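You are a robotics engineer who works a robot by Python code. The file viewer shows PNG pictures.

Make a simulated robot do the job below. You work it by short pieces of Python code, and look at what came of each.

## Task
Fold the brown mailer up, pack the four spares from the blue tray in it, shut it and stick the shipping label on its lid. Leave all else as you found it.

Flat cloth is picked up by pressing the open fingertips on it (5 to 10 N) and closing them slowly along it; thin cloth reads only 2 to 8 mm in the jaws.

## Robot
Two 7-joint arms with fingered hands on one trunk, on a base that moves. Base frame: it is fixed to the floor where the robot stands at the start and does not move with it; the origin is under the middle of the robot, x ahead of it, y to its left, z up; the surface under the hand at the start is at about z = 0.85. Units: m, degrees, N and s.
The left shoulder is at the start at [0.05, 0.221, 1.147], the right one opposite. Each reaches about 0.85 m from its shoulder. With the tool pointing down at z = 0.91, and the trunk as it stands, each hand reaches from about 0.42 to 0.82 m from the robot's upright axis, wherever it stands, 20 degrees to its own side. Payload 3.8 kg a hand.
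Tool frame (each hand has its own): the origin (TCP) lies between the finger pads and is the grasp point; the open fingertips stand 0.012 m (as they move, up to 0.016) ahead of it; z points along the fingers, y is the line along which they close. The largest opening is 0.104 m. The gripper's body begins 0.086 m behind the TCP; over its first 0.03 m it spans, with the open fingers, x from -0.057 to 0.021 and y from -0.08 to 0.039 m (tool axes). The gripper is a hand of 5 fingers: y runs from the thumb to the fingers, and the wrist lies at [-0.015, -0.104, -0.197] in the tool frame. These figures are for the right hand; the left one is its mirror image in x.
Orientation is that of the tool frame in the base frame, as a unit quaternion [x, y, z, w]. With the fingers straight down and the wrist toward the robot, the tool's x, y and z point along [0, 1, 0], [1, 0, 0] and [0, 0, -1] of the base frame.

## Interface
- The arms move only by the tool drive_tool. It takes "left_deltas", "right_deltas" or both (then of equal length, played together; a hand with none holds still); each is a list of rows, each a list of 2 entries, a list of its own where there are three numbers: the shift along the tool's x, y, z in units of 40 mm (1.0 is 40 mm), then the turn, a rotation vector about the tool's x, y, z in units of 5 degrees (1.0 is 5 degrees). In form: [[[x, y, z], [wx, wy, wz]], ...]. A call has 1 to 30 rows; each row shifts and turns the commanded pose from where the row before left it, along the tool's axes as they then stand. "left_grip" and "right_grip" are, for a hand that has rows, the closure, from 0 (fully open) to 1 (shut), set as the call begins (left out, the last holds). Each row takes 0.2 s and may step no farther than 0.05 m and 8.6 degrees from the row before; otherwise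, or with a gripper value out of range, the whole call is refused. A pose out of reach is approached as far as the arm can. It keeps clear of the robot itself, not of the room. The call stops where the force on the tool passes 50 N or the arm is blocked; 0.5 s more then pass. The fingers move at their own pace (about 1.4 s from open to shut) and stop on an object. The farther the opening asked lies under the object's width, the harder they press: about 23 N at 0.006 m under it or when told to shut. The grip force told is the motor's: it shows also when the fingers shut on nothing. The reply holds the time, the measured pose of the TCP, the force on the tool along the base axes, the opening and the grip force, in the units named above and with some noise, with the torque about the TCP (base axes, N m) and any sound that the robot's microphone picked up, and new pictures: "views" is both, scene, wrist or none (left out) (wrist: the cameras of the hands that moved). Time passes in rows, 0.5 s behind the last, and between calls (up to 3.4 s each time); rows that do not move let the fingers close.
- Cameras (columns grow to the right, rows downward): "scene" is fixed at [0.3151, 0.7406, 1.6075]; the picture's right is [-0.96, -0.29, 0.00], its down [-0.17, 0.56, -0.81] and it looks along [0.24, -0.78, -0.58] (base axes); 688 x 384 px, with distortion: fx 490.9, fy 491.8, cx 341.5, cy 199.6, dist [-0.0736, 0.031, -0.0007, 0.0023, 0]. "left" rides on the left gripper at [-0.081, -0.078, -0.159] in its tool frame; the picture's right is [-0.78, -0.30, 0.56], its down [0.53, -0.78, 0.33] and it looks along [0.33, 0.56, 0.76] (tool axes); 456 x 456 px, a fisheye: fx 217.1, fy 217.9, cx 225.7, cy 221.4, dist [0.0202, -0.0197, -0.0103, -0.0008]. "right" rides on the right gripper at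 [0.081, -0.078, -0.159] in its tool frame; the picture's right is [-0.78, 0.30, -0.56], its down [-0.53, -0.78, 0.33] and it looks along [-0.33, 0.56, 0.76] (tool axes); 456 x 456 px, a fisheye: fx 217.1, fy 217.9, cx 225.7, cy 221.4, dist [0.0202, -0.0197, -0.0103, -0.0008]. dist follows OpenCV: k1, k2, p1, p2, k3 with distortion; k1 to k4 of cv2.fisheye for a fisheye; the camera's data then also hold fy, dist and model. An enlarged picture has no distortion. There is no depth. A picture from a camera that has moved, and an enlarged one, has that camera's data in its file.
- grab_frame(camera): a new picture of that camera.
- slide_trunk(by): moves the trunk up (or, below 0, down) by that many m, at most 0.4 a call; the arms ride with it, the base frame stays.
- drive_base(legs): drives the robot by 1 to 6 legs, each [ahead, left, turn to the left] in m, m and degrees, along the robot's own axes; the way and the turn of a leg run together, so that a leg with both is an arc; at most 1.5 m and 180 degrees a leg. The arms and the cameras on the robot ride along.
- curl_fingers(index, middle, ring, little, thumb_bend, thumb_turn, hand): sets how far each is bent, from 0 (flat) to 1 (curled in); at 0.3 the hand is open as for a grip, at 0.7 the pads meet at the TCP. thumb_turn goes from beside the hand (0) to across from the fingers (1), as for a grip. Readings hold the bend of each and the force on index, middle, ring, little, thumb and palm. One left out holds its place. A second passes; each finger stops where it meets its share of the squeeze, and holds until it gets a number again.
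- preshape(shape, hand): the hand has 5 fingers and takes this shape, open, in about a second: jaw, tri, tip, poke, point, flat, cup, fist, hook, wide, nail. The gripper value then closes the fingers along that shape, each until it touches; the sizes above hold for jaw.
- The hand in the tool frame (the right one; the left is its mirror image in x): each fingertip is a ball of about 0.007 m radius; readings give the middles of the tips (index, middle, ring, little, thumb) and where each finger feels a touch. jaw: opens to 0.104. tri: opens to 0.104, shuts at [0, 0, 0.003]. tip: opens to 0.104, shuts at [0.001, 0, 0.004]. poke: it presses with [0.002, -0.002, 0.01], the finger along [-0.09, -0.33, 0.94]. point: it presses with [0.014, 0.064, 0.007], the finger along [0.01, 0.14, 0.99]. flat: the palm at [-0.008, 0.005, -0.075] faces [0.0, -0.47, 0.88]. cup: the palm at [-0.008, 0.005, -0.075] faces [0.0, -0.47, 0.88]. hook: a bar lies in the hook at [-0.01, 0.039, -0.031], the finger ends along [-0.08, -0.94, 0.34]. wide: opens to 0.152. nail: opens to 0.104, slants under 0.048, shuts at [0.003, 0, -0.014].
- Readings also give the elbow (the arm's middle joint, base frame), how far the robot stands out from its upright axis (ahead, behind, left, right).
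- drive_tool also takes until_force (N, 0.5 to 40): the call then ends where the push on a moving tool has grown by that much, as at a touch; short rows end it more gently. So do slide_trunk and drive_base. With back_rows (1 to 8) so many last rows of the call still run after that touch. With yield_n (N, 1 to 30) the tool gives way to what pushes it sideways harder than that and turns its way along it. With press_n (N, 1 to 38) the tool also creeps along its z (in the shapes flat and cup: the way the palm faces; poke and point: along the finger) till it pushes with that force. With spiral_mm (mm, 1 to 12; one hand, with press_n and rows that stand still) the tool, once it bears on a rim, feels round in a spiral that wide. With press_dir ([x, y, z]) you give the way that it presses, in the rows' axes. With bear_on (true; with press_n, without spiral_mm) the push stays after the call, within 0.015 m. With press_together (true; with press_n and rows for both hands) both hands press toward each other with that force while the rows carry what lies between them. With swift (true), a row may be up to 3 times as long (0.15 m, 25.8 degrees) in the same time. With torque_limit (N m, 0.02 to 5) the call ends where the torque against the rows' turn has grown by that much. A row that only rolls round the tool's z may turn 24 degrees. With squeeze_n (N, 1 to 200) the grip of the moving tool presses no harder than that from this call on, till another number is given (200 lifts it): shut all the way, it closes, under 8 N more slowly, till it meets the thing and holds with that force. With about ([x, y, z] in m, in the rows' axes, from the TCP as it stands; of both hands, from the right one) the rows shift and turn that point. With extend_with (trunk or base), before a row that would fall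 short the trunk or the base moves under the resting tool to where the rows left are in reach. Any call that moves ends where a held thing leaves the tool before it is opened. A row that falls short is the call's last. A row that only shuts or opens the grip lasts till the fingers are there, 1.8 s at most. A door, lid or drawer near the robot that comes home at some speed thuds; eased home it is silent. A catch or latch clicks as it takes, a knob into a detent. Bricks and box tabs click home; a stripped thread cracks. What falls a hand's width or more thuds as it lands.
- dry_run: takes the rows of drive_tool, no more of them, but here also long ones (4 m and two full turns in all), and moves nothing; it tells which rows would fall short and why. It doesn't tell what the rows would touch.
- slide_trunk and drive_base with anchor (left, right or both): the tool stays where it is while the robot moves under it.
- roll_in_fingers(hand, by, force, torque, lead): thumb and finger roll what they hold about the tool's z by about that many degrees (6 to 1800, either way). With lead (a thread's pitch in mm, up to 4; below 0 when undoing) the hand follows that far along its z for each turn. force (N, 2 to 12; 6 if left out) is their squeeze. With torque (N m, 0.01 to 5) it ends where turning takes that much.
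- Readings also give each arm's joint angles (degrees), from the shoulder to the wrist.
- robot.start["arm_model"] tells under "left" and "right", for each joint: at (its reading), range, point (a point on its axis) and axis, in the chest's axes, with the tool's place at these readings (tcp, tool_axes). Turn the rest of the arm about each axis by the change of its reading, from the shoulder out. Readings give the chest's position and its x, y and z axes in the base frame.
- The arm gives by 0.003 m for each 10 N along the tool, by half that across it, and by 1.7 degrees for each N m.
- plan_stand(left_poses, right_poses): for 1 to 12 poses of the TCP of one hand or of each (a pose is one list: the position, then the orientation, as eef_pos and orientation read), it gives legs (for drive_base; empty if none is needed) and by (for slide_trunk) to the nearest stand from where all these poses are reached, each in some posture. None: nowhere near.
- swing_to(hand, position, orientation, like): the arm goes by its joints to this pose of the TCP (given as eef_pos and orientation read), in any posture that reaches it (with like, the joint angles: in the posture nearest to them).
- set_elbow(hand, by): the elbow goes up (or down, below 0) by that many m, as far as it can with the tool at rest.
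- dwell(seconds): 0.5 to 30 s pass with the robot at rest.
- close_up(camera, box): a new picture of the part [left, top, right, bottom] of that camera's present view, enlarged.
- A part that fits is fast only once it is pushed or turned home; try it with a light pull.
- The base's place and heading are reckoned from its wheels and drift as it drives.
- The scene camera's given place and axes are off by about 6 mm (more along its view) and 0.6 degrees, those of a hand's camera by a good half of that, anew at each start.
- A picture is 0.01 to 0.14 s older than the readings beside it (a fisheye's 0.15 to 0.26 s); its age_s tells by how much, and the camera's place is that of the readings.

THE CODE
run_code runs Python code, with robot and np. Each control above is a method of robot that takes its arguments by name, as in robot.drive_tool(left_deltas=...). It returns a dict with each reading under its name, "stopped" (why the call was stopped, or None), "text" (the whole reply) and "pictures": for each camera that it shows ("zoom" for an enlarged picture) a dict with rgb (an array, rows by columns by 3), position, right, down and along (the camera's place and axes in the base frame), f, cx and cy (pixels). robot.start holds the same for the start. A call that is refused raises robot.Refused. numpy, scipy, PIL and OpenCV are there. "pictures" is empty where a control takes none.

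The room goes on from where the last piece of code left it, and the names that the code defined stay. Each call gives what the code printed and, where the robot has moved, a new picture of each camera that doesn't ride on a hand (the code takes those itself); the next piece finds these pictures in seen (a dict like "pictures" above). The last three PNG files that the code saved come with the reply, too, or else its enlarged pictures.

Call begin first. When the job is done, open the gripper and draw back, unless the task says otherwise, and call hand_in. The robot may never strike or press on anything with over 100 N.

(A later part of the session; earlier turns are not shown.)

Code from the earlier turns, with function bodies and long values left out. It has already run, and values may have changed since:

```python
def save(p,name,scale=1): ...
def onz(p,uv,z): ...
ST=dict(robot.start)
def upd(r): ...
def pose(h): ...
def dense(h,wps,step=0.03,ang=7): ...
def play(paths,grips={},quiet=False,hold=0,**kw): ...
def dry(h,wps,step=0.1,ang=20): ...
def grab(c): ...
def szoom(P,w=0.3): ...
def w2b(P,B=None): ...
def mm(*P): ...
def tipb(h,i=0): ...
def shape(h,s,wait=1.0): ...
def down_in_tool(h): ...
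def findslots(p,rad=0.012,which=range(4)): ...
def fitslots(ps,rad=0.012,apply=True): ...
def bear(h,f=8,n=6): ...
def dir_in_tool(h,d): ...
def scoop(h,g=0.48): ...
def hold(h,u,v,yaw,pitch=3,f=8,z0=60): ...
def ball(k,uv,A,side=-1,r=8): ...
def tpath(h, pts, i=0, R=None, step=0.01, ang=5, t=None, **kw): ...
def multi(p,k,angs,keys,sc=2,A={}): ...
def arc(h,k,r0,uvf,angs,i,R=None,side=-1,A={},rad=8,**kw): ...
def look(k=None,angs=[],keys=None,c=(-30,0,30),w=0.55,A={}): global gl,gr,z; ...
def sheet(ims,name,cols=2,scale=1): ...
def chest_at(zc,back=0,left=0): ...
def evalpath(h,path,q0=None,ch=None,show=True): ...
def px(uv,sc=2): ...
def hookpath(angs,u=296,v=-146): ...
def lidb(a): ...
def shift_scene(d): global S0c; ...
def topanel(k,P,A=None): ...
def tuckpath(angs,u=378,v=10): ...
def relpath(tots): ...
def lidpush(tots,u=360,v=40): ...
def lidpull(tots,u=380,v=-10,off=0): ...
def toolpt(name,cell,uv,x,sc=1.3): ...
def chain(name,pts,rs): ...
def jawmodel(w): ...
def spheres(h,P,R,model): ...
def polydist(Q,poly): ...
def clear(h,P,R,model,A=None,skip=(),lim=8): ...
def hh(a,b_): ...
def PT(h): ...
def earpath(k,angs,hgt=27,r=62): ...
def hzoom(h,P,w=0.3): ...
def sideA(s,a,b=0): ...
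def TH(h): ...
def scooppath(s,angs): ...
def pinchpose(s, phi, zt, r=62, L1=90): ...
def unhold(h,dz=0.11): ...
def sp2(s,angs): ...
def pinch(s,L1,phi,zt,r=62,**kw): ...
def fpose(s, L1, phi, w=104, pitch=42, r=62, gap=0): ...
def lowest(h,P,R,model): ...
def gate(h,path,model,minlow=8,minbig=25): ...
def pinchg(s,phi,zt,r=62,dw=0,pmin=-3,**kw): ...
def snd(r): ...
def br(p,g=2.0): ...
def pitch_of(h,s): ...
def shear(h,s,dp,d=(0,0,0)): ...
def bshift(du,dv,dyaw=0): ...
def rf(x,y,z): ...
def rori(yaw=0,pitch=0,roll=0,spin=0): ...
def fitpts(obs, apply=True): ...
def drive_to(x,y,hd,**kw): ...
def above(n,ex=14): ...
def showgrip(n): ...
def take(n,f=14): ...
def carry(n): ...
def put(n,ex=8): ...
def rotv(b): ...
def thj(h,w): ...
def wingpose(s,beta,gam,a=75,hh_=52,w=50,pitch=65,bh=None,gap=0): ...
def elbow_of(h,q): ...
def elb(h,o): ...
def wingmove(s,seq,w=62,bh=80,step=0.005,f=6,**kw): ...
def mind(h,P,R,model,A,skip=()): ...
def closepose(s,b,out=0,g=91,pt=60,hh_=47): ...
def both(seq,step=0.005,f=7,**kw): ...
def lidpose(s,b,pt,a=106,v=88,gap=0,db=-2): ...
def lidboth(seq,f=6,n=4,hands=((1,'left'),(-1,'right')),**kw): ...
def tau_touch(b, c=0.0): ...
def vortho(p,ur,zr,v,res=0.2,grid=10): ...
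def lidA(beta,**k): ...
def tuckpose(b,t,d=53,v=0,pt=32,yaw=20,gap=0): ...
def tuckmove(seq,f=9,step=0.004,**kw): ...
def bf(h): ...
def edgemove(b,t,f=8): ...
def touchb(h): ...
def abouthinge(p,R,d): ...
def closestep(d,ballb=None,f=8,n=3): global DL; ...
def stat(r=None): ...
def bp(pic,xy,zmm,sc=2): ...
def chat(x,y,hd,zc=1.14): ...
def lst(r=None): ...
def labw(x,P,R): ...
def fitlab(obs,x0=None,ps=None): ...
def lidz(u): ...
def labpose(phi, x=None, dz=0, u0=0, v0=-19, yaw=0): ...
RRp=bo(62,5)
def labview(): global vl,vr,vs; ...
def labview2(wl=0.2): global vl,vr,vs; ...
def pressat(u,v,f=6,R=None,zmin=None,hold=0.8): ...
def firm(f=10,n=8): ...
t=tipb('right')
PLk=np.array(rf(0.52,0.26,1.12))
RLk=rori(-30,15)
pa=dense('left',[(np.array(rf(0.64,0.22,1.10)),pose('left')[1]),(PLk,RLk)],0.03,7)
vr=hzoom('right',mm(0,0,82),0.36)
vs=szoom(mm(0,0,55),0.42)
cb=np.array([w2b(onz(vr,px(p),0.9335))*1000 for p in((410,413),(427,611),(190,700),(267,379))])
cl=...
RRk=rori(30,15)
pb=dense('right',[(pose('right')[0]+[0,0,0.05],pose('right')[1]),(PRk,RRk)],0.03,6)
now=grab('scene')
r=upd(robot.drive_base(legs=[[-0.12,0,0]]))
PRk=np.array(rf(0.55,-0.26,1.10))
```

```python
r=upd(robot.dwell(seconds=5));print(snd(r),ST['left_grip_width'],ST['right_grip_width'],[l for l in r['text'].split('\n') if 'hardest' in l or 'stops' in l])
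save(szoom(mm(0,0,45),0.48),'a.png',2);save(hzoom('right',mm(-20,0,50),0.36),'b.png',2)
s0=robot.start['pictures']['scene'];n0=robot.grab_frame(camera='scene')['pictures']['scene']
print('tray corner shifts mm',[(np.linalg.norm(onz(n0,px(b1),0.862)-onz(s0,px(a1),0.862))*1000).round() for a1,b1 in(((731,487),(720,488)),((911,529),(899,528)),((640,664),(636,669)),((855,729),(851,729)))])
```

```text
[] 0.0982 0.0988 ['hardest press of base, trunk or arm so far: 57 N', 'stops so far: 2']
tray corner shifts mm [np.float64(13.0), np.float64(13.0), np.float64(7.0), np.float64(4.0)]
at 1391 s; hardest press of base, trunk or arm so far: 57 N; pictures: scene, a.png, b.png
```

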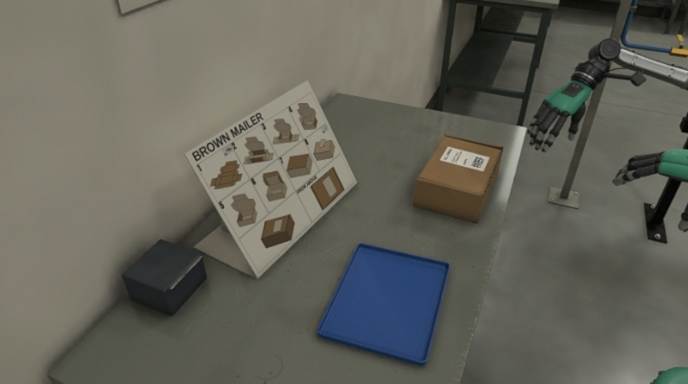

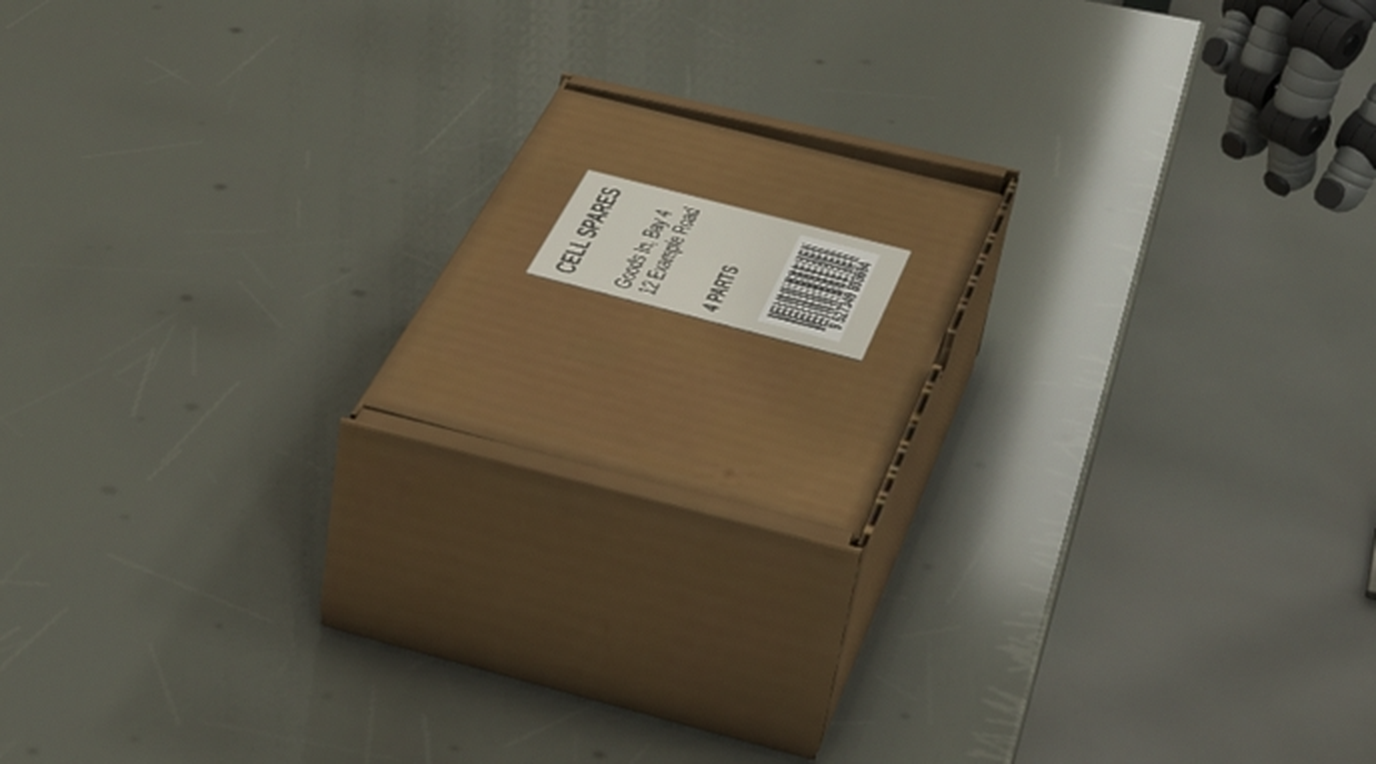

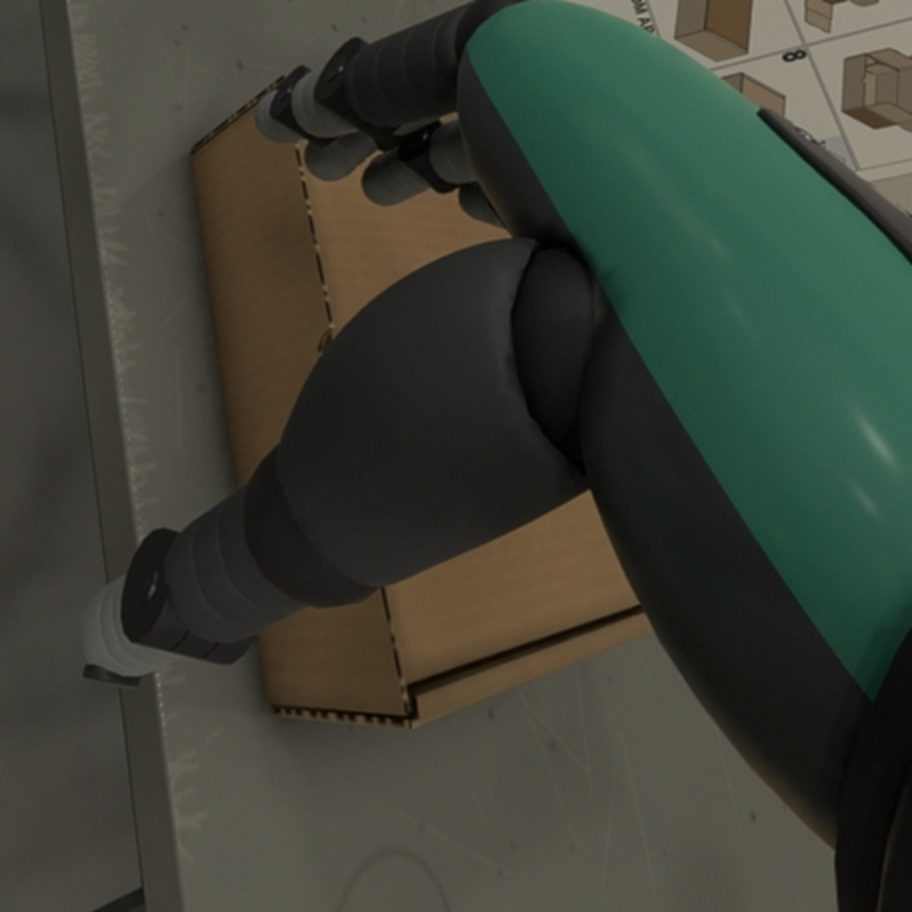

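Request:
hand_in()

```text
Handed in.
```

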